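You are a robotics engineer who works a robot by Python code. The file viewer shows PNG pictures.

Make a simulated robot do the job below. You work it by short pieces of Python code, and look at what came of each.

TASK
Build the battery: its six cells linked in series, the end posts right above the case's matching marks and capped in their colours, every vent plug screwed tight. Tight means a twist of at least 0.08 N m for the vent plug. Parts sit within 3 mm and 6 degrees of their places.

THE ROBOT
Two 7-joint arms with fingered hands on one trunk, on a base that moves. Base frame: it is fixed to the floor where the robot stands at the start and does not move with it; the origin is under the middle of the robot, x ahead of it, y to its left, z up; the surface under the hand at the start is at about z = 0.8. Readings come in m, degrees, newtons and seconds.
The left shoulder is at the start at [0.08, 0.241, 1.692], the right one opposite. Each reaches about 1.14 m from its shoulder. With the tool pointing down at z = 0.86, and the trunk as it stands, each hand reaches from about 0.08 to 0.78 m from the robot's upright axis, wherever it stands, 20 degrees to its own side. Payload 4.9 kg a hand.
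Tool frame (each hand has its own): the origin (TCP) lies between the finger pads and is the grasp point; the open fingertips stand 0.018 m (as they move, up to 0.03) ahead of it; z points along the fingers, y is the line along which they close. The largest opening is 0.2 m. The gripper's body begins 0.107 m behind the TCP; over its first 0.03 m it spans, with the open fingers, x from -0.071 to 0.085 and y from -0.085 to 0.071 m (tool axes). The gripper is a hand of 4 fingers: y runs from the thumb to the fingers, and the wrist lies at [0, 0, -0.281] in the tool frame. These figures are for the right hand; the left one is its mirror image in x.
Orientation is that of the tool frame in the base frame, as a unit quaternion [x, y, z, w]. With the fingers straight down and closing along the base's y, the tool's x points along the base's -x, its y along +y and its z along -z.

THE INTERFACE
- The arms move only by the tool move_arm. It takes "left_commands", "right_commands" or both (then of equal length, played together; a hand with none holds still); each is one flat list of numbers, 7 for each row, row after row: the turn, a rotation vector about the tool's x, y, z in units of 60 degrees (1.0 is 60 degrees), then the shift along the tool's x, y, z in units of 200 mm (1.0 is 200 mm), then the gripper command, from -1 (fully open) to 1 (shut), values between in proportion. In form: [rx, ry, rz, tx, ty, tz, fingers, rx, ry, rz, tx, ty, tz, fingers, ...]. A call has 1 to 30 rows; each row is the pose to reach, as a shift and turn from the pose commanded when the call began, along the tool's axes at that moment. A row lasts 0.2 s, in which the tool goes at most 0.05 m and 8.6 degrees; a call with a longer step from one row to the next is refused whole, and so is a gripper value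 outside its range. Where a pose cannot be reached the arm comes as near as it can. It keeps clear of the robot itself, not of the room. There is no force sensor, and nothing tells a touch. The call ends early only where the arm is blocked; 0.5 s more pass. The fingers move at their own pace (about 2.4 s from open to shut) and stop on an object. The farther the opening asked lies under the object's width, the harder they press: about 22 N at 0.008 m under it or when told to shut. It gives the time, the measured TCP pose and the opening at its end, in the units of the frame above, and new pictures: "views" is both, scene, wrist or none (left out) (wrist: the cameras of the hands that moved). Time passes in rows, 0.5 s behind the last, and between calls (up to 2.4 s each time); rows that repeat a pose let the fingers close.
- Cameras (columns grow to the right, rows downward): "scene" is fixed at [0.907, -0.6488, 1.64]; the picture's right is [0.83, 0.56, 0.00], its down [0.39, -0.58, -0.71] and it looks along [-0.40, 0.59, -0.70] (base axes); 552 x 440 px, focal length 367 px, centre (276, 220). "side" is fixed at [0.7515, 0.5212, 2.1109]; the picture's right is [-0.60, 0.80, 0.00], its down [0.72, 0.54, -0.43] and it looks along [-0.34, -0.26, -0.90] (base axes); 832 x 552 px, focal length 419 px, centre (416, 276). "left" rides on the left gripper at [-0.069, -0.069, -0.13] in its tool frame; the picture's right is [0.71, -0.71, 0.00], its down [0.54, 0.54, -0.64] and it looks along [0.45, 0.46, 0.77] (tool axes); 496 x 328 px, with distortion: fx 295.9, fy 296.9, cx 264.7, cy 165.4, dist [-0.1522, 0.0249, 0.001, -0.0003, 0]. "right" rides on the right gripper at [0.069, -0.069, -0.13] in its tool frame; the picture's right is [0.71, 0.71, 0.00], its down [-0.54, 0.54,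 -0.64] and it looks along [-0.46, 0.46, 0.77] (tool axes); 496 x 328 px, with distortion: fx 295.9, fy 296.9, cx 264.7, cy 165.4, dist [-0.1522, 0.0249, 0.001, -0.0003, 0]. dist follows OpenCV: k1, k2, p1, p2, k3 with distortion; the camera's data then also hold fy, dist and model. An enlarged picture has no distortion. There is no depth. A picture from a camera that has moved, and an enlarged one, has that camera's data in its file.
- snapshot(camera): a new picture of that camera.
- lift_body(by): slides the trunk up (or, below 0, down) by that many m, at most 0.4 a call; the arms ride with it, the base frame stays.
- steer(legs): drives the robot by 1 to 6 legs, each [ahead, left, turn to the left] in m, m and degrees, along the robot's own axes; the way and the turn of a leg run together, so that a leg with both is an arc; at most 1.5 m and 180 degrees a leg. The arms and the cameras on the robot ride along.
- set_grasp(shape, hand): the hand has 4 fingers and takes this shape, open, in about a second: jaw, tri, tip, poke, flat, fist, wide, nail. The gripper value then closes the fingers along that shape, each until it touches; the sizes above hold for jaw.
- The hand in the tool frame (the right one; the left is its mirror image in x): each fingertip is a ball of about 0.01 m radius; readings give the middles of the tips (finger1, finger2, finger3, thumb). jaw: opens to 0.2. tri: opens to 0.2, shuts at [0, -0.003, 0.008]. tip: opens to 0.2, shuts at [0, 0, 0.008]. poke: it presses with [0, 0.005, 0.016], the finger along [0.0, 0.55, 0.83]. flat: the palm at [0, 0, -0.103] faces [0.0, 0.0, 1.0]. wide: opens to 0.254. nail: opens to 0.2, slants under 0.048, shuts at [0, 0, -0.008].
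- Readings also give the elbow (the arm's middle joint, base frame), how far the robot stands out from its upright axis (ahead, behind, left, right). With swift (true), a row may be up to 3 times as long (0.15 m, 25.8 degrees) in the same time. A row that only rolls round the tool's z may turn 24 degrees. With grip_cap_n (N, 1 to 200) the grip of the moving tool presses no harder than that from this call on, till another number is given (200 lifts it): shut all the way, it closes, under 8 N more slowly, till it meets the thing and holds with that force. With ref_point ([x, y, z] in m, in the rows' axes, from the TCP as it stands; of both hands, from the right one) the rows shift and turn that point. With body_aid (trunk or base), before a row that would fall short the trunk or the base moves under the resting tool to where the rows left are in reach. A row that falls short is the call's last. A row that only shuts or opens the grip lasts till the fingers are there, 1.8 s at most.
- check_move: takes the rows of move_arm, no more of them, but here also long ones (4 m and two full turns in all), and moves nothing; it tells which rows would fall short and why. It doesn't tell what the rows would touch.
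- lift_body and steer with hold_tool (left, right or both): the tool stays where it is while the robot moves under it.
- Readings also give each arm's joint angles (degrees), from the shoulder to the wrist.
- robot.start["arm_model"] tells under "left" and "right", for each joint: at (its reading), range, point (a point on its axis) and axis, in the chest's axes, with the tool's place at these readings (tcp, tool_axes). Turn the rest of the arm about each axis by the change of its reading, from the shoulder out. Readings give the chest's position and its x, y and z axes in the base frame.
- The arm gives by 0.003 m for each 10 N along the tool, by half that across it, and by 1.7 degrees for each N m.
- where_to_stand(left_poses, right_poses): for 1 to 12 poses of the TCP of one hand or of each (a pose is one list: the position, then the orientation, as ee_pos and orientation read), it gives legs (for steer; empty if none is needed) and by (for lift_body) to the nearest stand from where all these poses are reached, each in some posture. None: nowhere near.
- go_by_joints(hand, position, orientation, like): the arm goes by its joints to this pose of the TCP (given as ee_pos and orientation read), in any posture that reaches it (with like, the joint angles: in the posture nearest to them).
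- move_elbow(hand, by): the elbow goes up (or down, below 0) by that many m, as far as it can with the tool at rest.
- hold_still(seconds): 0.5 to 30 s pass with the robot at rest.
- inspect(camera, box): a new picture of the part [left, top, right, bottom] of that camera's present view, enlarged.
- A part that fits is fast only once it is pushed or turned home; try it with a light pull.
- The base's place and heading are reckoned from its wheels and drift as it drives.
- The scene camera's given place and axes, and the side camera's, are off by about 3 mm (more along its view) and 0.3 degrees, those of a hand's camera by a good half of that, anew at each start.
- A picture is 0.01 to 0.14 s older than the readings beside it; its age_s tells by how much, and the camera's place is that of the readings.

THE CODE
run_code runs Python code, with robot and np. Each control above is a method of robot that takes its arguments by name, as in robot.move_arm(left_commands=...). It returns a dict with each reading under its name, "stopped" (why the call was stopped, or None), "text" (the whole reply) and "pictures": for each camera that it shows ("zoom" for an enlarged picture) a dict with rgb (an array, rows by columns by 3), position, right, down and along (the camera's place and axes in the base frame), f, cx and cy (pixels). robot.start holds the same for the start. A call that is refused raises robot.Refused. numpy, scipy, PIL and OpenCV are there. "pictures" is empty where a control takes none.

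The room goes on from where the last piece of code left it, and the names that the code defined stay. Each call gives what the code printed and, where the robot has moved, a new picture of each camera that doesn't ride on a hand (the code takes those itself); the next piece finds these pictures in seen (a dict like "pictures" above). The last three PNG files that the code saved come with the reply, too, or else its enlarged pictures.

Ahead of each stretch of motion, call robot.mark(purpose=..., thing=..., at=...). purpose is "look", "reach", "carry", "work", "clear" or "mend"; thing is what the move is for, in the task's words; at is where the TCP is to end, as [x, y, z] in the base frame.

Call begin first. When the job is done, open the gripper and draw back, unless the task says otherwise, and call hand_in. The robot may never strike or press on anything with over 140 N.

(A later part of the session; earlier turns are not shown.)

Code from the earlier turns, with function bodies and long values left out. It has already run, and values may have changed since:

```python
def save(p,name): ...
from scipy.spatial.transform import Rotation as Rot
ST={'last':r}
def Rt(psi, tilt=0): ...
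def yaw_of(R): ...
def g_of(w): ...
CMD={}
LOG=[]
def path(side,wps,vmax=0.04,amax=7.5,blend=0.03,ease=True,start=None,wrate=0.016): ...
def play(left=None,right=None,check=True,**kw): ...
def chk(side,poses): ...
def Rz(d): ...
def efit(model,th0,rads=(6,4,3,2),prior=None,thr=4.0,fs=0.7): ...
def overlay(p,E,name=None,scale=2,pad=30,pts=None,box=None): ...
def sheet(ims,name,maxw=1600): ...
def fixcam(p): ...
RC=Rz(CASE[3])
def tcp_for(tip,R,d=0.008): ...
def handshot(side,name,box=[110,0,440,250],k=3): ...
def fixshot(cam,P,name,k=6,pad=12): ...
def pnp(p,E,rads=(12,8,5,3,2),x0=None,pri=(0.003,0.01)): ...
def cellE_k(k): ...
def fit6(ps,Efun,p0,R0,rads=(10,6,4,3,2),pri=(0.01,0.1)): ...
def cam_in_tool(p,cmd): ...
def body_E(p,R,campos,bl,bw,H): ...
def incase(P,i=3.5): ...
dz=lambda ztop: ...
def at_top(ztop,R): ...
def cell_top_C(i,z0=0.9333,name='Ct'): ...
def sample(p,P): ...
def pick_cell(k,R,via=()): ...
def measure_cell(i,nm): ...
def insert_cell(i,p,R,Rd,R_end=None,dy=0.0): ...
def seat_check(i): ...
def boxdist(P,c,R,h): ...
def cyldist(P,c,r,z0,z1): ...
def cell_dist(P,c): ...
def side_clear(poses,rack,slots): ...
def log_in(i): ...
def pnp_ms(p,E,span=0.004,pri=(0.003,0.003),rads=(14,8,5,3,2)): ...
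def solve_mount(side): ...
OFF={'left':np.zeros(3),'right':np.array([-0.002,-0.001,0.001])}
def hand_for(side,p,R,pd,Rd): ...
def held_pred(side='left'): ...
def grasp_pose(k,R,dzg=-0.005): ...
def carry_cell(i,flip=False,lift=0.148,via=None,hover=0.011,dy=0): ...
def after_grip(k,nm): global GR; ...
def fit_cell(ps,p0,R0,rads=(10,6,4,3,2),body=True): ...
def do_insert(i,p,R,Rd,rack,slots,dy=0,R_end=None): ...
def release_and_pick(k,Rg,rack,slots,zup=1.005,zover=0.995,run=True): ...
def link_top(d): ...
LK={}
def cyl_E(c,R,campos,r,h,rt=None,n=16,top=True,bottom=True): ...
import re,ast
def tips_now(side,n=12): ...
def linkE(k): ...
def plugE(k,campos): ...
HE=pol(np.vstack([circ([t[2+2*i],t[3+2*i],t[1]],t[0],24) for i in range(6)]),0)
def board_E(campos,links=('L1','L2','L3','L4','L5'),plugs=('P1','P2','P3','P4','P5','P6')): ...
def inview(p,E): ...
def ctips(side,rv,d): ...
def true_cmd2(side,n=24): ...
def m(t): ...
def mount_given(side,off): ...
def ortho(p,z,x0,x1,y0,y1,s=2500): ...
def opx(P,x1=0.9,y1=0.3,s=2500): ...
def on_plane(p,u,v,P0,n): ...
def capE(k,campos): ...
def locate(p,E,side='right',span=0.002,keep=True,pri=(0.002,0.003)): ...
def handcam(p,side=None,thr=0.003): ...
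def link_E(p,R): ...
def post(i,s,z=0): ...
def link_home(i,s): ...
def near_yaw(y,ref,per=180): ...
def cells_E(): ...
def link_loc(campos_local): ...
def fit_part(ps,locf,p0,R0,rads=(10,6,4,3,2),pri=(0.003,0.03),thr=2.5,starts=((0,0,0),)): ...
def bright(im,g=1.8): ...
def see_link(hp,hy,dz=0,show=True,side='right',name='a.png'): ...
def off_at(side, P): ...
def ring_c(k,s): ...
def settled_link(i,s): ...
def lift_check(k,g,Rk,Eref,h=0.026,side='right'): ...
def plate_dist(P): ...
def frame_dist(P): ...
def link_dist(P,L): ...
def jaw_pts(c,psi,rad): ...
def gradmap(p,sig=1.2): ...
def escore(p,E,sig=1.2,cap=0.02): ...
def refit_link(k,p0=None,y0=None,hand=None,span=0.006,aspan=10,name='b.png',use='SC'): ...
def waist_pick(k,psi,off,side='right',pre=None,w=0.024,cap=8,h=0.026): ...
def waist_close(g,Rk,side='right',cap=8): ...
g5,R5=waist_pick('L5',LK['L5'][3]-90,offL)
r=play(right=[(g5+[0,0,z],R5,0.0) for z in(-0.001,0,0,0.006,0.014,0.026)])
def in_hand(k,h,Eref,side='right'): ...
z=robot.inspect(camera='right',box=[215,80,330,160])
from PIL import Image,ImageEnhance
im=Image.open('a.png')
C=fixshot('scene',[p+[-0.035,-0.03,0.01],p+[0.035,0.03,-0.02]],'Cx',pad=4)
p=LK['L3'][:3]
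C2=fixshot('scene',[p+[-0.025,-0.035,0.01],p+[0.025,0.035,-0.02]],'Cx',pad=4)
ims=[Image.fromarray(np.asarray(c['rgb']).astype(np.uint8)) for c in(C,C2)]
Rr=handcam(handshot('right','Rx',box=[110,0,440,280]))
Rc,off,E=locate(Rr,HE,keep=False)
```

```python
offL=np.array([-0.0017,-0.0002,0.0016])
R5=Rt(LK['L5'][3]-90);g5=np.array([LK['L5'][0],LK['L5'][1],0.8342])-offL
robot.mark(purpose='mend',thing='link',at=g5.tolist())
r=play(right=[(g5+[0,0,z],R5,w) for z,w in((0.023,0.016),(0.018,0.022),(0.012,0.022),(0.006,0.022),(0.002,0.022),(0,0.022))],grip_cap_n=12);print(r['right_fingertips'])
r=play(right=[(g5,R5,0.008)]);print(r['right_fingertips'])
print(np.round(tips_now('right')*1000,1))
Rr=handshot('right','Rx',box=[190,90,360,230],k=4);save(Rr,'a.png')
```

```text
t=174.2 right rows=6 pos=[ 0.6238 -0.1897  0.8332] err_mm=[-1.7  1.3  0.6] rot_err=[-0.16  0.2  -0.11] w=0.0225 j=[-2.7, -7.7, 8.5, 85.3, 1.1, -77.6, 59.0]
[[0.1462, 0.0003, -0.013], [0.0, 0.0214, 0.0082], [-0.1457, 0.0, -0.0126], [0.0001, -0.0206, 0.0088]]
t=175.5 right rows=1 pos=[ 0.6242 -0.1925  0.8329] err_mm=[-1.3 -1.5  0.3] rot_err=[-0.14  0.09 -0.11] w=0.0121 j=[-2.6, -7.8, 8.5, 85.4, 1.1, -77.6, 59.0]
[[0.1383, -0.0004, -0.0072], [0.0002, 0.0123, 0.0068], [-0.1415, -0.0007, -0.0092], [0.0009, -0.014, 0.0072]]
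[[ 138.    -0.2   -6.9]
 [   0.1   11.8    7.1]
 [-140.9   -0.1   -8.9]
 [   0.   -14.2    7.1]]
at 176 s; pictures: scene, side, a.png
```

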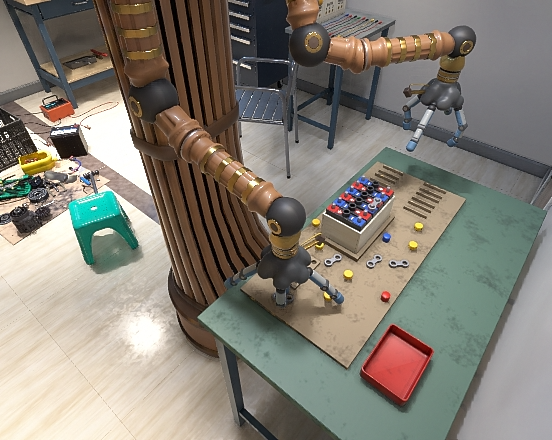

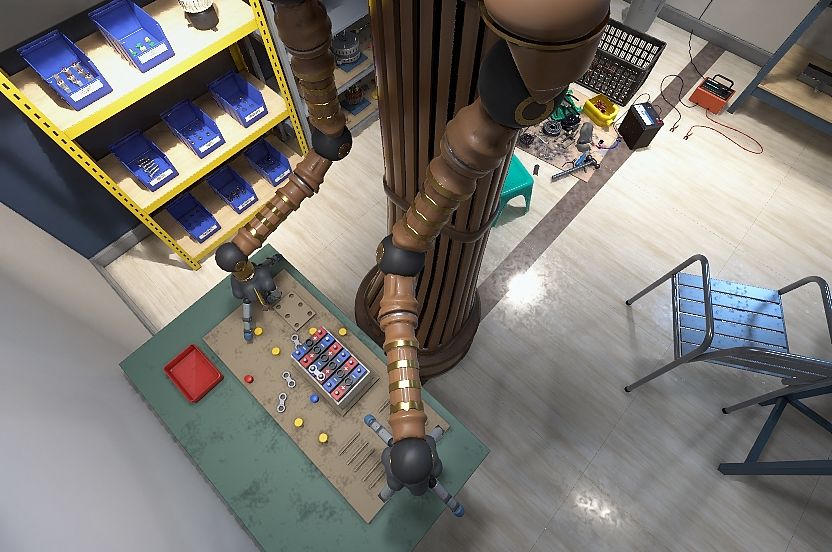

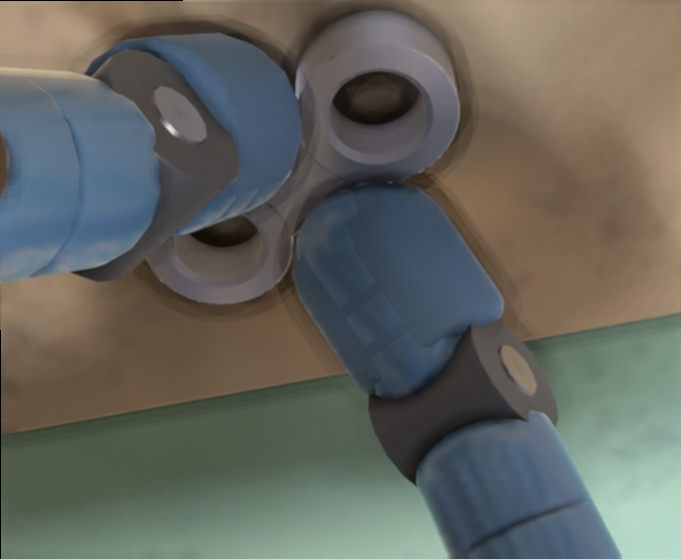

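```python
robot.mark(purpose='carry',thing='link',at=(g5+[0,0,0.026]).tolist())
r=play(right=[(g5+[0,0,z],R5,0.008) for z in(0.003,0.009,0.017,0.026)]);print(r['right_fingertips'])
pl5,Rl5,off5=in_hand('L5',0.026,lambda c:HE)
```

```text
t=176.8 right rows=4 pos=[ 0.6255 -0.1907  0.8583] err_mm=[-0.   0.3 -0.3] rot_err=[-0.14  0.09 -0.11] w=0.0087 j=[-2.6, -8.6, 8.4, 89.9, 1.2, -81.2, 59.1]
[[0.1366, 0.0003, -0.0065], [-0.0003, 0.0071, 0.0042], [-0.1321, 0.0001, -0.0012], [-0.0003, -0.0086, 0.0052]]
locate: d [-1.3 -0.5  0.7] [-0.01  0.06  0.05] inl 1.0 tcp-cmd [-1.5 -0.   2. ]
in hand [-0.4 -0.2  3. ] [13.3  2.6  1.8] 0.27
at 177 s; pictures: scene, side, a.png
```

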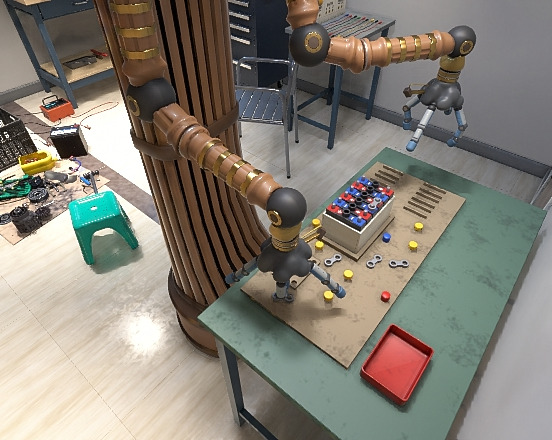

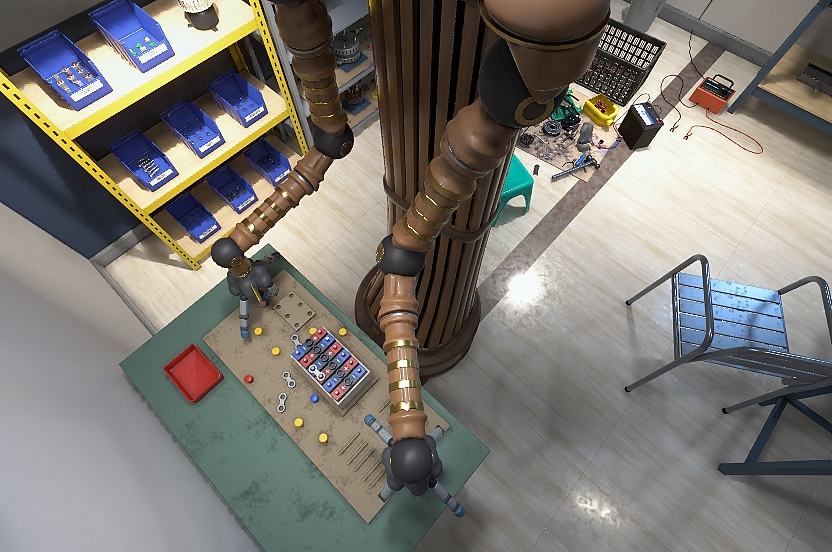

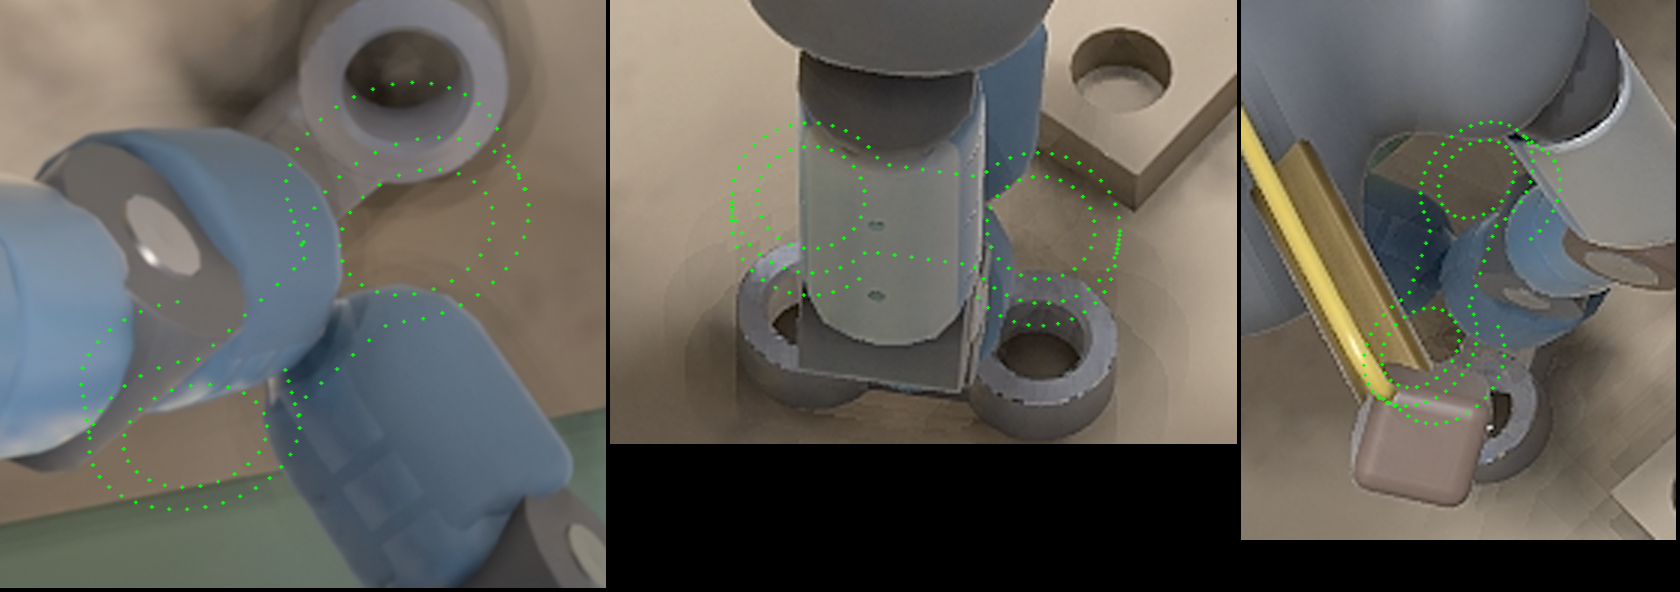

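```python
robot.mark(purpose='mend',thing='link',at=CMD['right']['p'].tolist())
r=robot.set_grasp(shape='nail',hand='right');ST['last']=r;CMD['right']['w']=0.2
print(r['right_fingertips'],r['right_ee_pos'])
Rr=handcam(handshot('right','Rx',box=[110,0,440,280]))
Rc,off,E=locate(Rr,HE,keep=False)
LK['L5']=refit_link('L5',hand=Rc,span=0.005,aspan=7.5)
for w in(0.06,0.048,0.035,0.023,0.013,0.0):
    t=robot.check_move(right_commands=[0,0,0,0,0,0,g_of(w)])['text'];print(w,re.search(r'\[\[.*\]\]',t).group(0))
print(t)
```

```text
[[0.1453, 0.0006, -0.0132], [0.0, 0.1069, 0.0091], [-0.1447, 0.0006, -0.0107], [-0.0003, -0.1054, 0.0101]] [0.6256, -0.1907, 0.8581]
locate: d [-1.1 -0.5  0.6] [-0.02  0.02  0.04] inl 1.0 tcp-cmd [-1.3 -0.1  1.9]
L5 at [ 0.6233 -0.1902 24.4457] moved [-0.5  0.9] -0.5 inl 0.65
0.06 [[0.758, -0.129, 0.872], [0.672, -0.29, 0.851], [0.495, -0.252, 0.871], [0.579, -0.091, 0.851]]
0.048 [[0.758, -0.129, 0.872], [0.672, -0.29, 0.851], [0.495, -0.252, 0.871], [0.579, -0.091, 0.851]]
0.035 [[0.758, -0.129, 0.872], [0.672, -0.29, 0.851], [0.495, -0.252, 0.871], [0.579, -0.091, 0.851]]
0.023 [[0.758, -0.129, 0.872], [0.672, -0.29, 0.851], [0.495, -0.252, 0.871], [0.579, -0.091, 0.851]]
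0.013 [[0.758, -0.129, 0.872], [0.672, -0.29, 0.851], [0.495, -0.252, 0.871], [0.579, -0.091, 0.851]]
0.0 [[0.758, -0.129, 0.872], [0.672, -0.29, 0.851], [0.495, -0.252, 0.871], [0.579, -0.091, 0.851]]
every row is in reach
right fingertips at the last pose, as now bent (base frame): [[0.758, -0.129, 0.872], [0.672, -0.29, 0.851], [0.495, -0.252, 0.871], [0.579, -0.091, 0.851]]
at 178 s; pictures: scene, side, b.png
```

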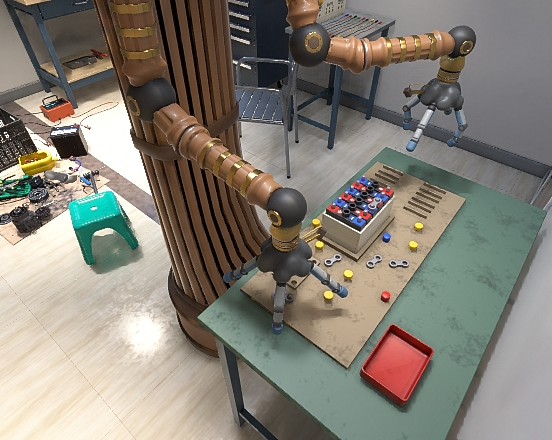

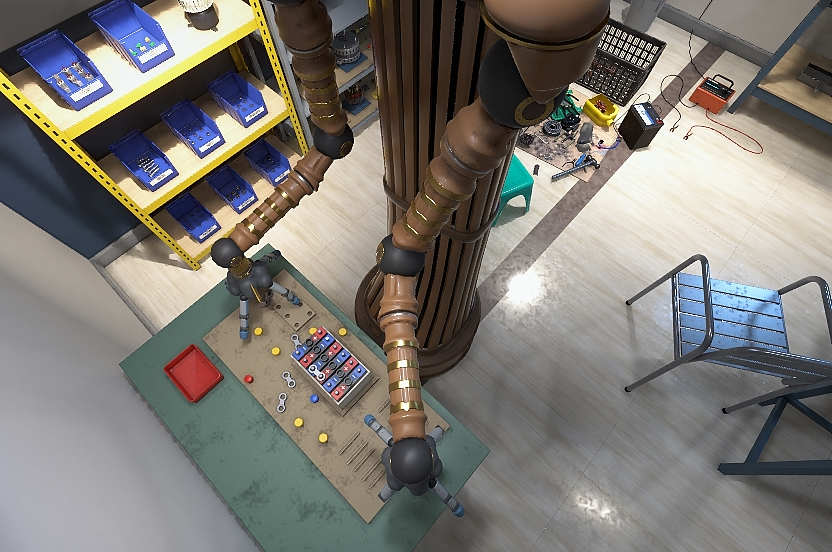

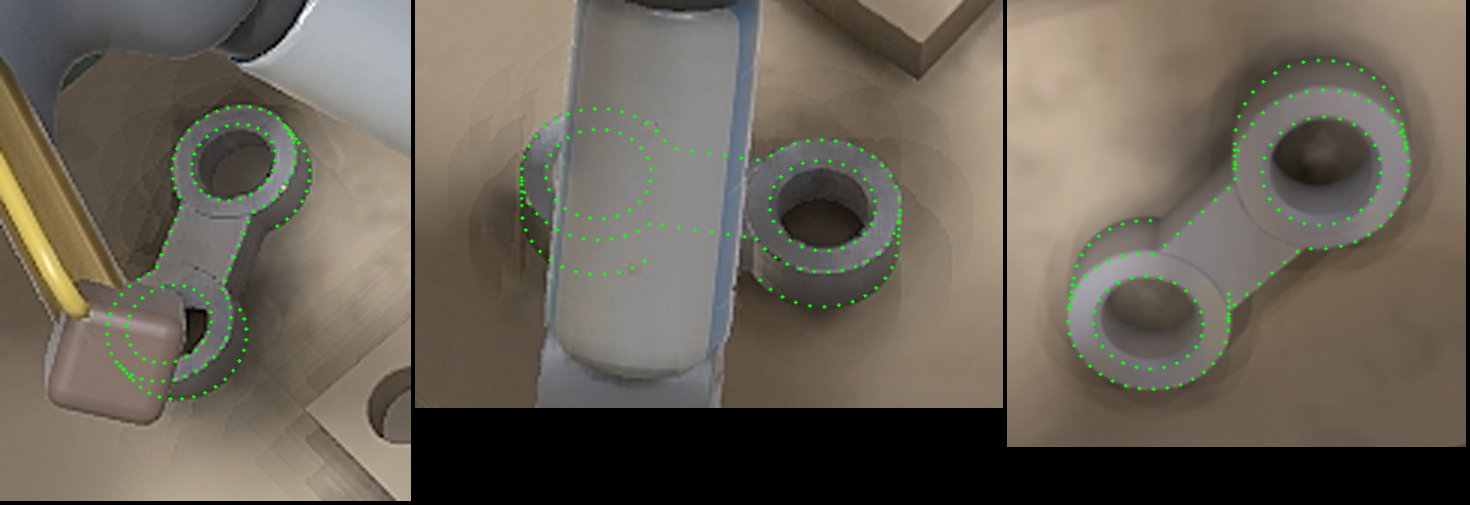

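```python
offL=np.array([-0.0015,-0.0001,0.0018])
R5=Rt(LK['L5'][3]-90-1);g5=np.array([LK['L5'][0],LK['L5'][1],0.8203])-offL
robot.mark(purpose='mend',thing='link',at=g5.tolist())
ps=path('right',[(g5+[0,0,0.036],R5,0.06),(g5+[0,0,0.022],R5,0.024)],blend=0.008,wrate=0.015)
r=play(right=ps+[ps[-1]]);print(r['right_fingertips'])
Rr=handshot('right','Rx',box=[150,60,400,260],k=3);save(Rr,'a.png')
p=g5+[0,0,0.03];C=fixshot('scene',[p+[-0.06,-0.06,0.04],p+[0.06,0.06,-0.04],p+[0.06,-0.06,-0.04]],'Cx');save(C,'b.png')
```

```text
t=181.2 right rows=14 pos=[ 0.6257 -0.1902  0.8392] err_mm=[ 0.9 -0.1 -1.3] rot_err=[0.07 0.25 0.34] w=0.0385 j=[-2.4, -8.0, 8.3, 86.5, 1.1, -78.7, 60.1]
[[0.1444, -0.0003, -0.0108], [-0.0001, 0.0234, -0.0081], [-0.1408, 0.0005, -0.0101], [0.0, -0.0282, -0.0077]]
at 181 s; pictures: scene, side, a.png, b.png
```

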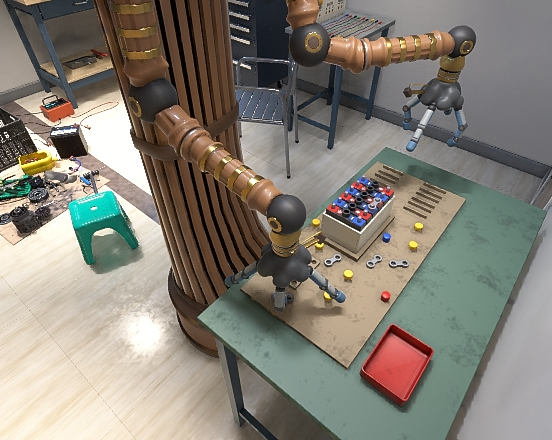

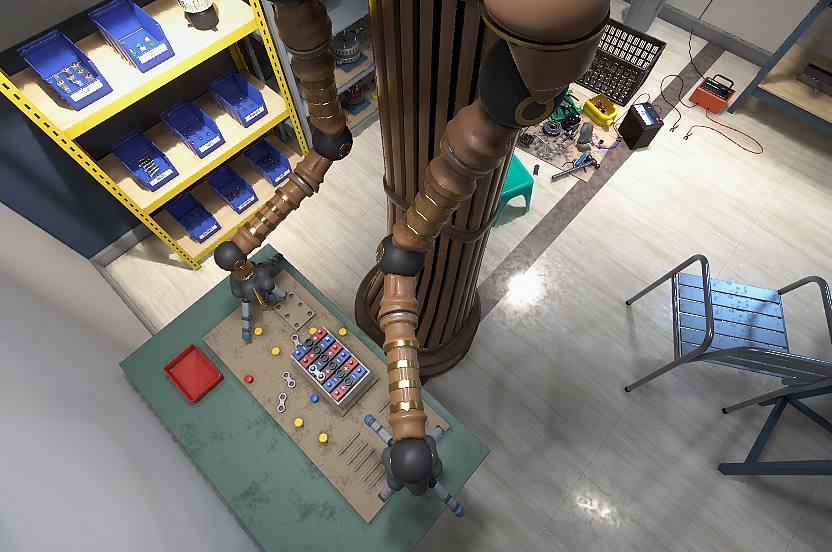

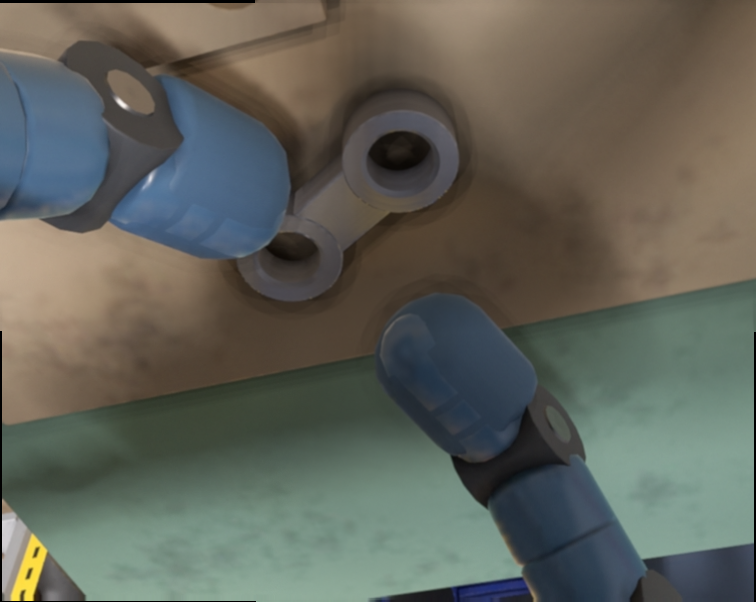

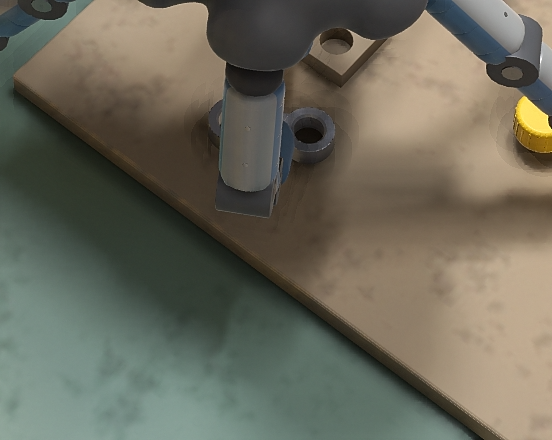

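```python
print(np.round(tips_now('right')*1000,1))
a=robot.snapshot(camera='right');print(a.get('right_grip_width'),a.get('right_fingertips'),a.get('t'))
Rr=handshot('right','Rx',box=[150,60,400,260],k=3);save(Rr,'a.png')
```

```text
[[ 144.1   -0.2  -11. ]
 [   0.1   21.9   -8. ]
 [-141.9   -0.   -10. ]
 [   0.   -26.1   -7. ]]
None None None
at 181 s; pictures: scene, side, a.png
```

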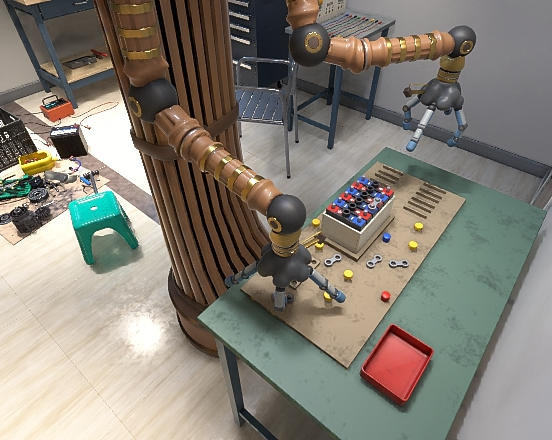

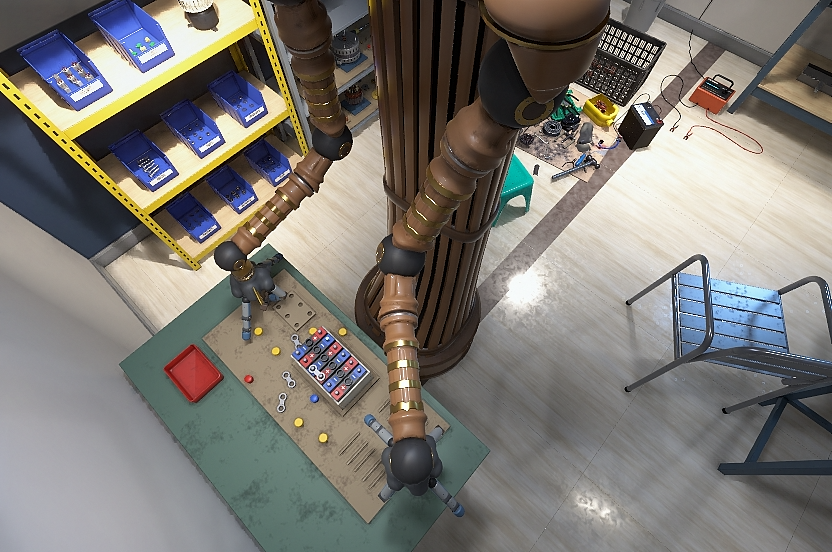

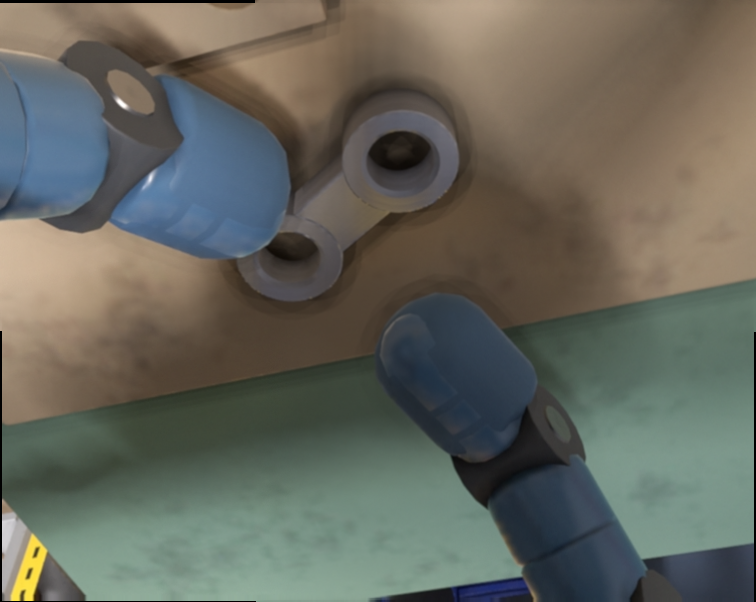

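```python
g5=np.array([LK['L5'][0],LK['L5'][1],0.8203])-offL+R5.apply([0,0.0015,0])
robot.mark(purpose='mend',thing='link',at=g5.tolist())
r=play(right=[(g5+[0,0,z],R5,0.024) for z in(0.016,0.010,0.005,0.002,0.0)]);print(r['right_fingertips'])
print(np.round(tips_now('right')*1000,1))
Rr=handcam(handshot('right','Rx',box=[110,0,440,280]))
Rc,off,E=locate(Rr,HE,keep=False)
Rr=handshot('right','Rx',box=[190,90,360,230],k=4);save(Rr,'a.png')
```

```text
t=183.0 right rows=5 pos=[ 0.6244 -0.1909  0.8184] err_mm=[-1.   0.6 -0.1] rot_err=[0.07 0.25 0.34] w=0.0236 j=[-2.3, -7.0, 8.3, 82.4, 1.0, -75.6, 59.8]
[[0.1428, 0.0001, -0.0112], [0.0004, 0.0217, -0.0078], [-0.1424, 0.0003, -0.009], [0.0001, -0.0215, -0.0075]]
[[ 143.1   -0.2  -11. ]
 [   0.1   21.9   -8. ]
 [-142.    -0.2   -9. ]
 [   0.   -22.2   -8. ]]
locate: d [-1.5 -1.   0.3] [-0.02 -0.   -0.04] inl 0.62 tcp-cmd [-1.6 -0.5  1.7]
at 183 s; pictures: scene, side, a.png
```

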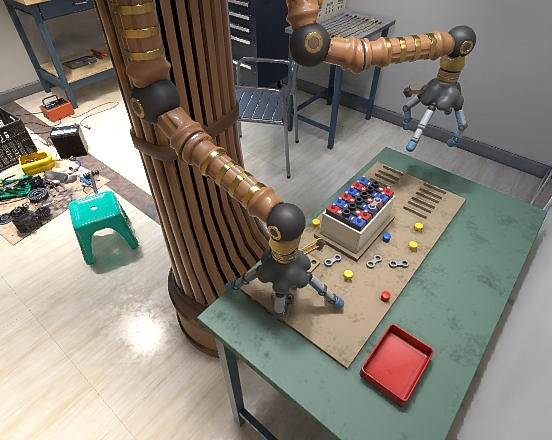

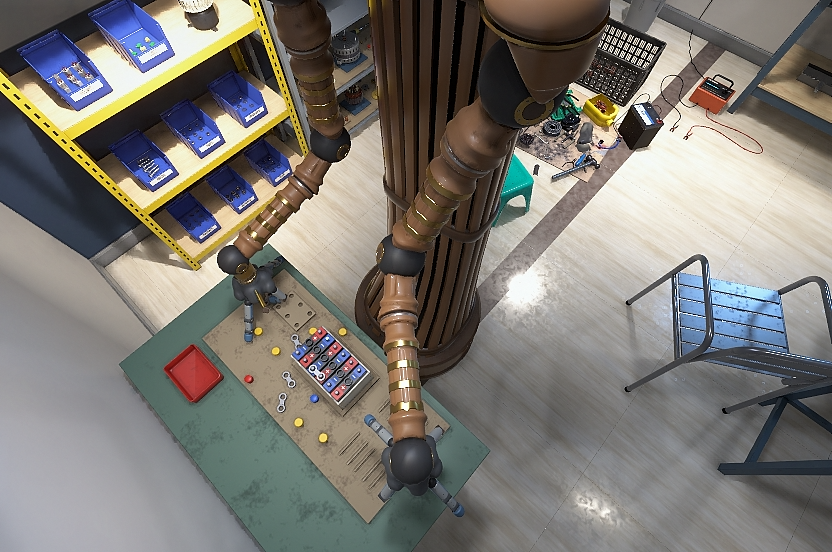

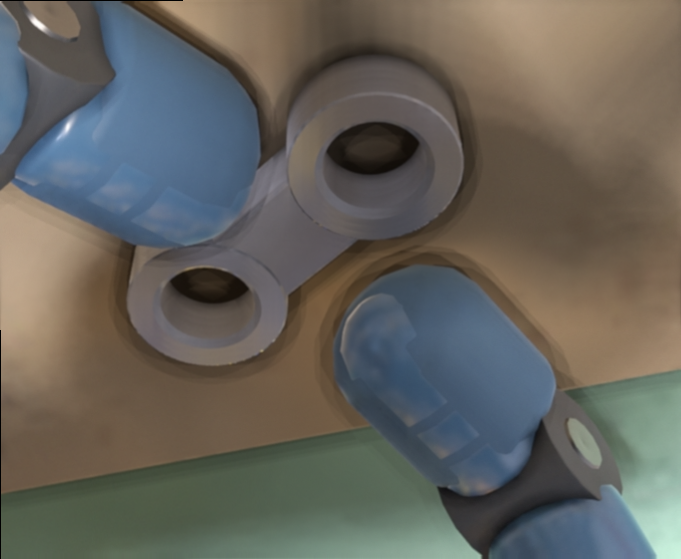

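```python
g5=np.array([LK['L5'][0],LK['L5'][1],0.8173])-np.array([-0.0016,-0.0003,0.0017])
robot.mark(purpose='mend',thing='link',at=g5.tolist())
r=play(right=[(g5+[0,0,z],R5,0.024) for z in(0.001,0.0)]);print(r['right_fingertips'])
print(np.round(tips_now('right')*1000,1))
Rr=handcam(handshot('right','Rx',box=[110,0,440,280]))
Rc,off,E=locate(Rr,HE,keep=False)
Rr=handshot('right','Rx',box=[190,90,360,230],k=4);save(Rr,'a.png')
```

```text
t=183.6 right rows=2 pos=[ 0.6259 -0.1903  0.8173] err_mm=[ 1.  -0.4  1.7] rot_err=[0.15 0.38 0.34] w=0.0236 j=[-2.3, -7.0, 8.3, 82.2, 1.1, -75.4, 59.8]
[[0.1428, 0.0001, -0.0112], [0.0004, 0.0217, -0.0078], [-0.145, -0.0002, -0.0117], [0.0001, -0.0212, -0.008]]
[[ 143.1   -0.2  -10.9]
 [   0.    22.    -7.9]
 [-144.9   -0.   -11.9]
 [   0.1  -21.    -7.9]]
locate: d [-1.5 -0.9  2.3] [-0.   -0.01 -0.07] inl 0.62 tcp-cmd [-1.7 -0.4  3.7]
at 184 s; pictures: scene, side, a.png
```

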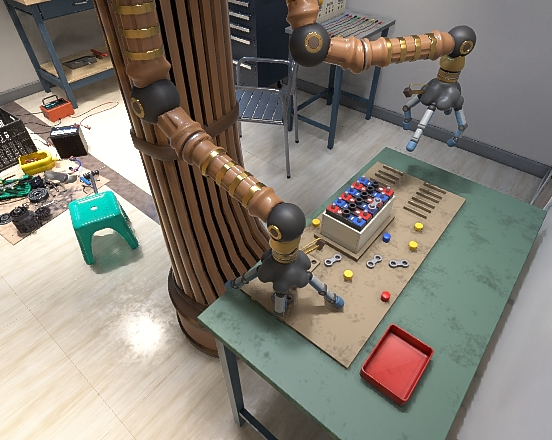

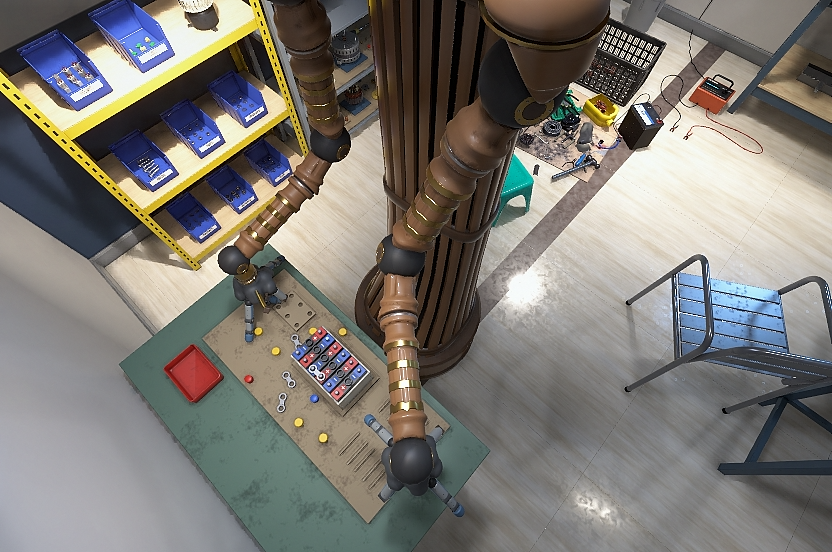

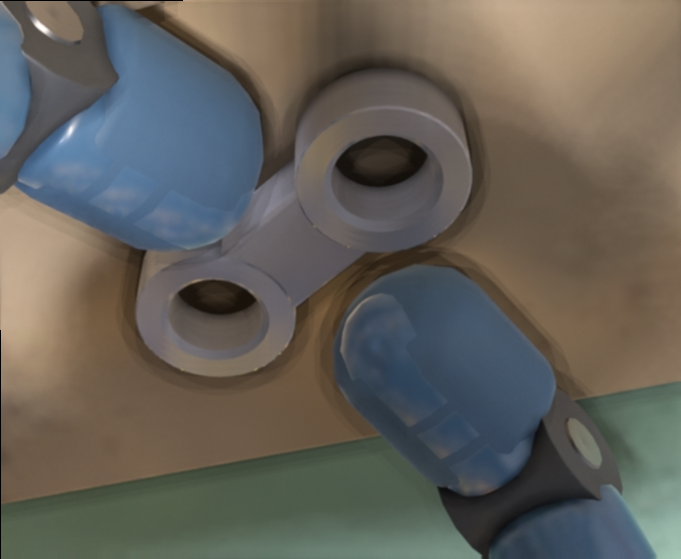

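```python
g5=g5+[0,0,0.0013]
robot.mark(purpose='carry',thing='link',at=(g5+[0,0,0.028]).tolist())
r=play(right=[(g5,R5,0.024),(g5,R5,0.0)]+[(g5+[0,0,z],R5,0.0) for z in(0.004,0.012,0.020,0.028)],grip_cap_n=5);print(r['right_fingertips'])
pl5,Rl5,off5=in_hand('L5',0.028,lambda c:HE)
print(np.round(tips_now('right')*1000,1))
```

```text
t=186.0 right rows=6 pos=[ 0.6244 -0.1893  0.8442] err_mm=[-0.5  0.6 -0.7] rot_err=[-0.05  0.22 -0.13] w=0.0083 j=[-2.3, -8.2, 8.0, 87.5, 1.1, -79.3, 60.7]
[[0.1315, 0.0001, -0.0001], [0.0003, 0.0146, -0.0078], [-0.131, 0.0006, -0.0009], [-0.0003, -0.0128, -0.0072]]
locate: d [-1.5 -0.4  0.4] [-0.01  0.05  0.04] inl 0.83 tcp-cmd [-1.7  0.1  1.7]
in hand [-0.4  0.1 -3.8] [-0.3 -0.7 -1.4] 0.43
[[ 131.1   -0.2   -1. ]
 [   0.2   13.9   -8. ]
 [-131.     0.1   -1. ]
 [   0.1  -13.1   -8. ]]
at 186 s; pictures: scene, side, a.png
```

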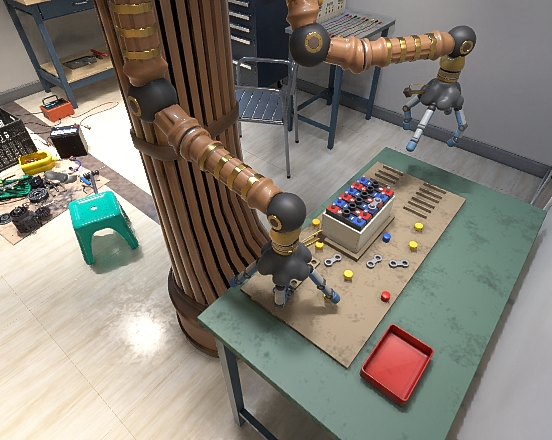

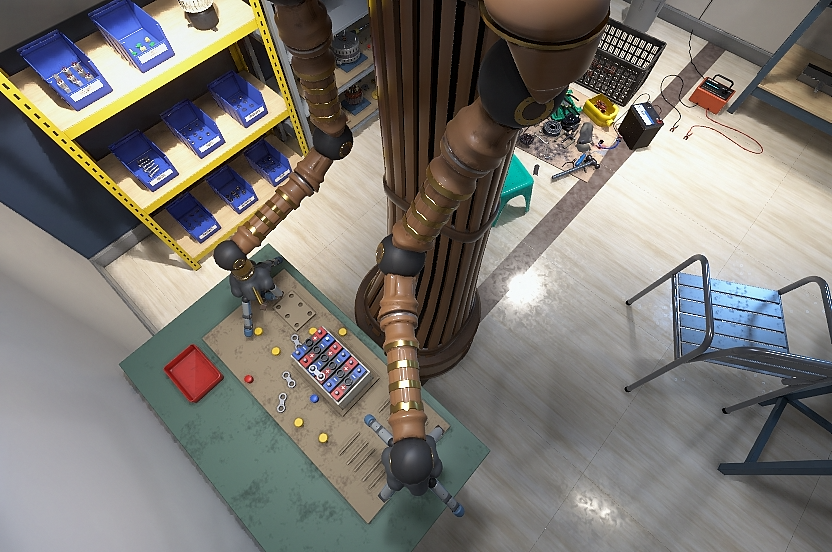

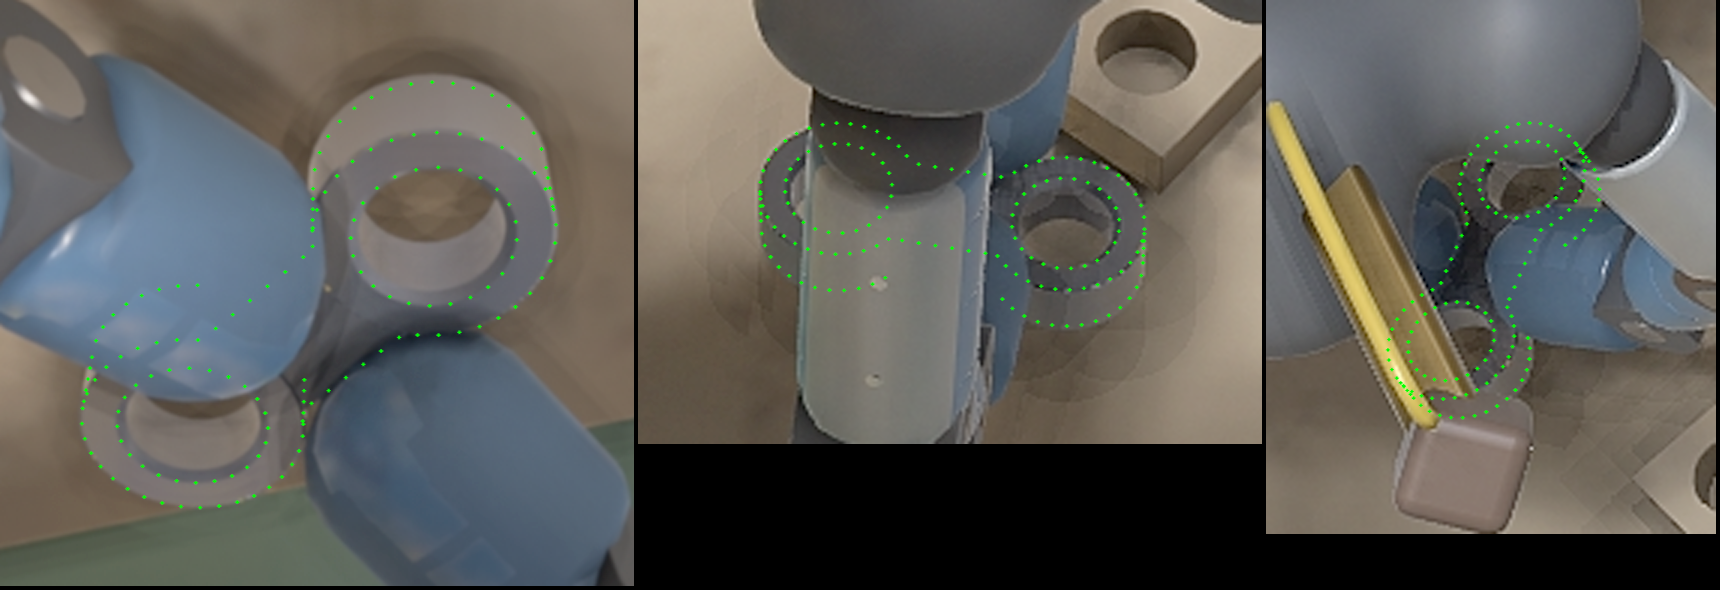

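```python
OFF['right']=np.array([-0.0017,0.0,0.0017])
GR=dict(cmd=dict(CMD['right']),p=pl5,R=Rl5)
def link_goal(i,s,tilt,side='right'):
    hp,hy=link_home(i,s);p,R=held_pred(side)
    Rd=Rot.from_rotvec(RC.apply([np.radians(tilt),0,0]))*Rz(hy)   # tilt>0 lifts the +v end
    return hp,hy,Rd
hp,hy,Rd=link_goal(1,1,4)
p,R=held_pred('right')
OFF_case=np.array([-0.002,-0.001,0.0014])
P,Rh=hand_for('right',p,R,hp+[0,0,0.022],Rd);P=P+OFF['right']-OFF_case
print(P,yaw_of(Rh),Rh.apply([0.131,0,0]),Rh.apply([-0.131,0,0]))
c=CMD['right']
from scipy.spatial.transform import Slerp
sl=Slerp([0,1],Rot.concatenate([c['R'],Rh]))
ps=path('right',[(np.array([0.640,-0.165,0.955]),sl(0.4),0.0),(P+[-0.008,-0.05,0.028],sl(0.92),0.0),(P+[0,0,0.012],Rh,0.0),(P,Rh,0.0)],vmax=0.03,amax=6,blend=0.025)
print(len(ps),side_clear(ps,[],range(1,7)));print(chk('right',ps))
```

```text
[0.7052 0.0828 0.9616] -4.53235830112222 [0.0104 0.1304 0.0075] [-0.0104 -0.1304 -0.0075]
15 [163 146 126 111  98  74  51  30  15  19  23  26  19   6  -1]
every row is in reach
right fingertips at the last pose, as now bent (base frame): [[0.716, 0.213, 0.97], [0.719, 0.081, 0.97], [0.695, -0.048, 0.955], [0.692, 0.083, 0.97]]
at 186 s; pictures: scene, side
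```

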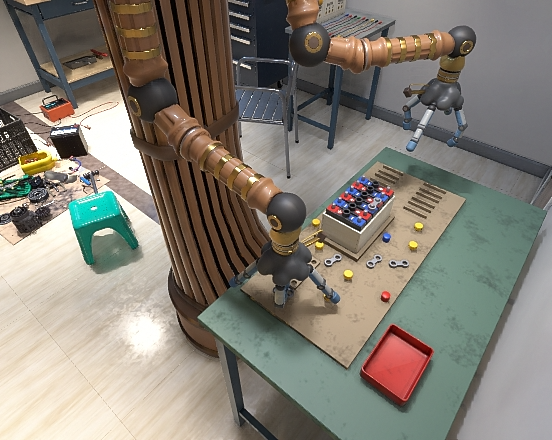

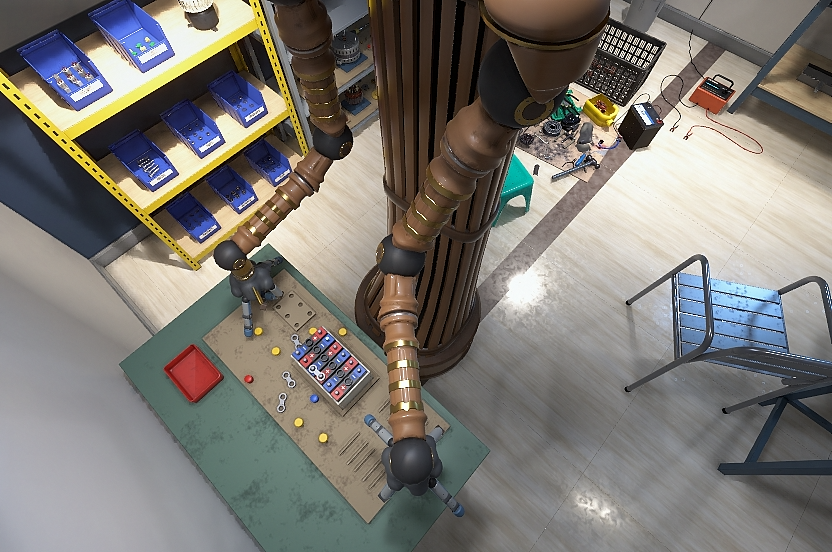

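```python
robot.mark(purpose='carry',thing='link',at=P.tolist())
r=play(right=ps);print(r['right_fingertips'])
OFF['right']=OFF_case
def see_link2(hp,hy,Rd,dz,side='right',name='a.png',Eref=None):
    Rr=handcam(handshot(side,'Rx',box=[130,20,440,270]),thr=0.002)
    C=fixshot('scene',[hp+[-0.03,-0.03,0.04],hp+[0.03,0.03,0.0]],'Cx');S=fixshot('side',[hp+[-0.03,-0.03,0.04],hp+[0.03,0.03,0.0]],'Sx')
    Rc,off,E=locate(Rr,cells_E() if Eref is None else Eref,side=side,keep=False)
    best=None
    for z in dz+np.array([0,0.0015,-0.0015,-0.003]):
        p,R,inl,mm=fit_part([Rc,C,S],link_loc,hp+[0,0,z],Rd,rads=(12,8,5,3,2),pri=(0.002,0.04))
        sc=[efit(lambda t:[(c,E)],[0.],rads=(2,),prior=[1],thr=2.5)[1] for c,E in mm]
        if best is None or np.sum(sc)+sc[0]>best[0]:best=(np.sum(sc)+sc[0],p,R,sc,mm)
    _,p,R,sc,mm=best
    print('link vs home (u,v,z)',np.round(RC.inv().apply(p-hp)*1000,1),np.round((Rz(-hy)*R).as_euler('xyz',degrees=True),1),np.round(sc,2))
    sheet([bright(overlay(c,E,scale=s,pad=50),1.5) for (c,E),s in zip(mm,(2,3,3))],name,1900)
    sheet([bright(overlay(Rc,E,scale=1.5,pad=60),1.4)],'b.png')
    return p,R,off
p,R,off=see_link2(hp,hy,Rd,0.022)
```

```text
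t=189.6 right rows=15 pos=[0.7046 0.0832 0.9625] err_mm=[-0.6  0.4  0.9] rot_err=[-0.07 -0.08  0.16] w=0.0067 j=[-22.5, 5.0, -2.7, 89.7, 3.1, -93.0, 29.6]
[[0.1315, 0.0001, -0.0001], [0.0004, 0.0144, -0.0069], [-0.131, 0.0006, -0.0009], [-0.0003, -0.0128, -0.0072]]
locate: d [-0.3  0.9 -0.5] [-0.14 -0.05  0.09] inl 0.5 tcp-cmd [-2.3 -0.1  0.9]
link vs home (u,v,z) [ 0.4  0.9 21.1] [ 3.9 -4.2  0.3] [0.46 0.52 0.25]
at 190 s; pictures: scene, side, a.png, b.png
```

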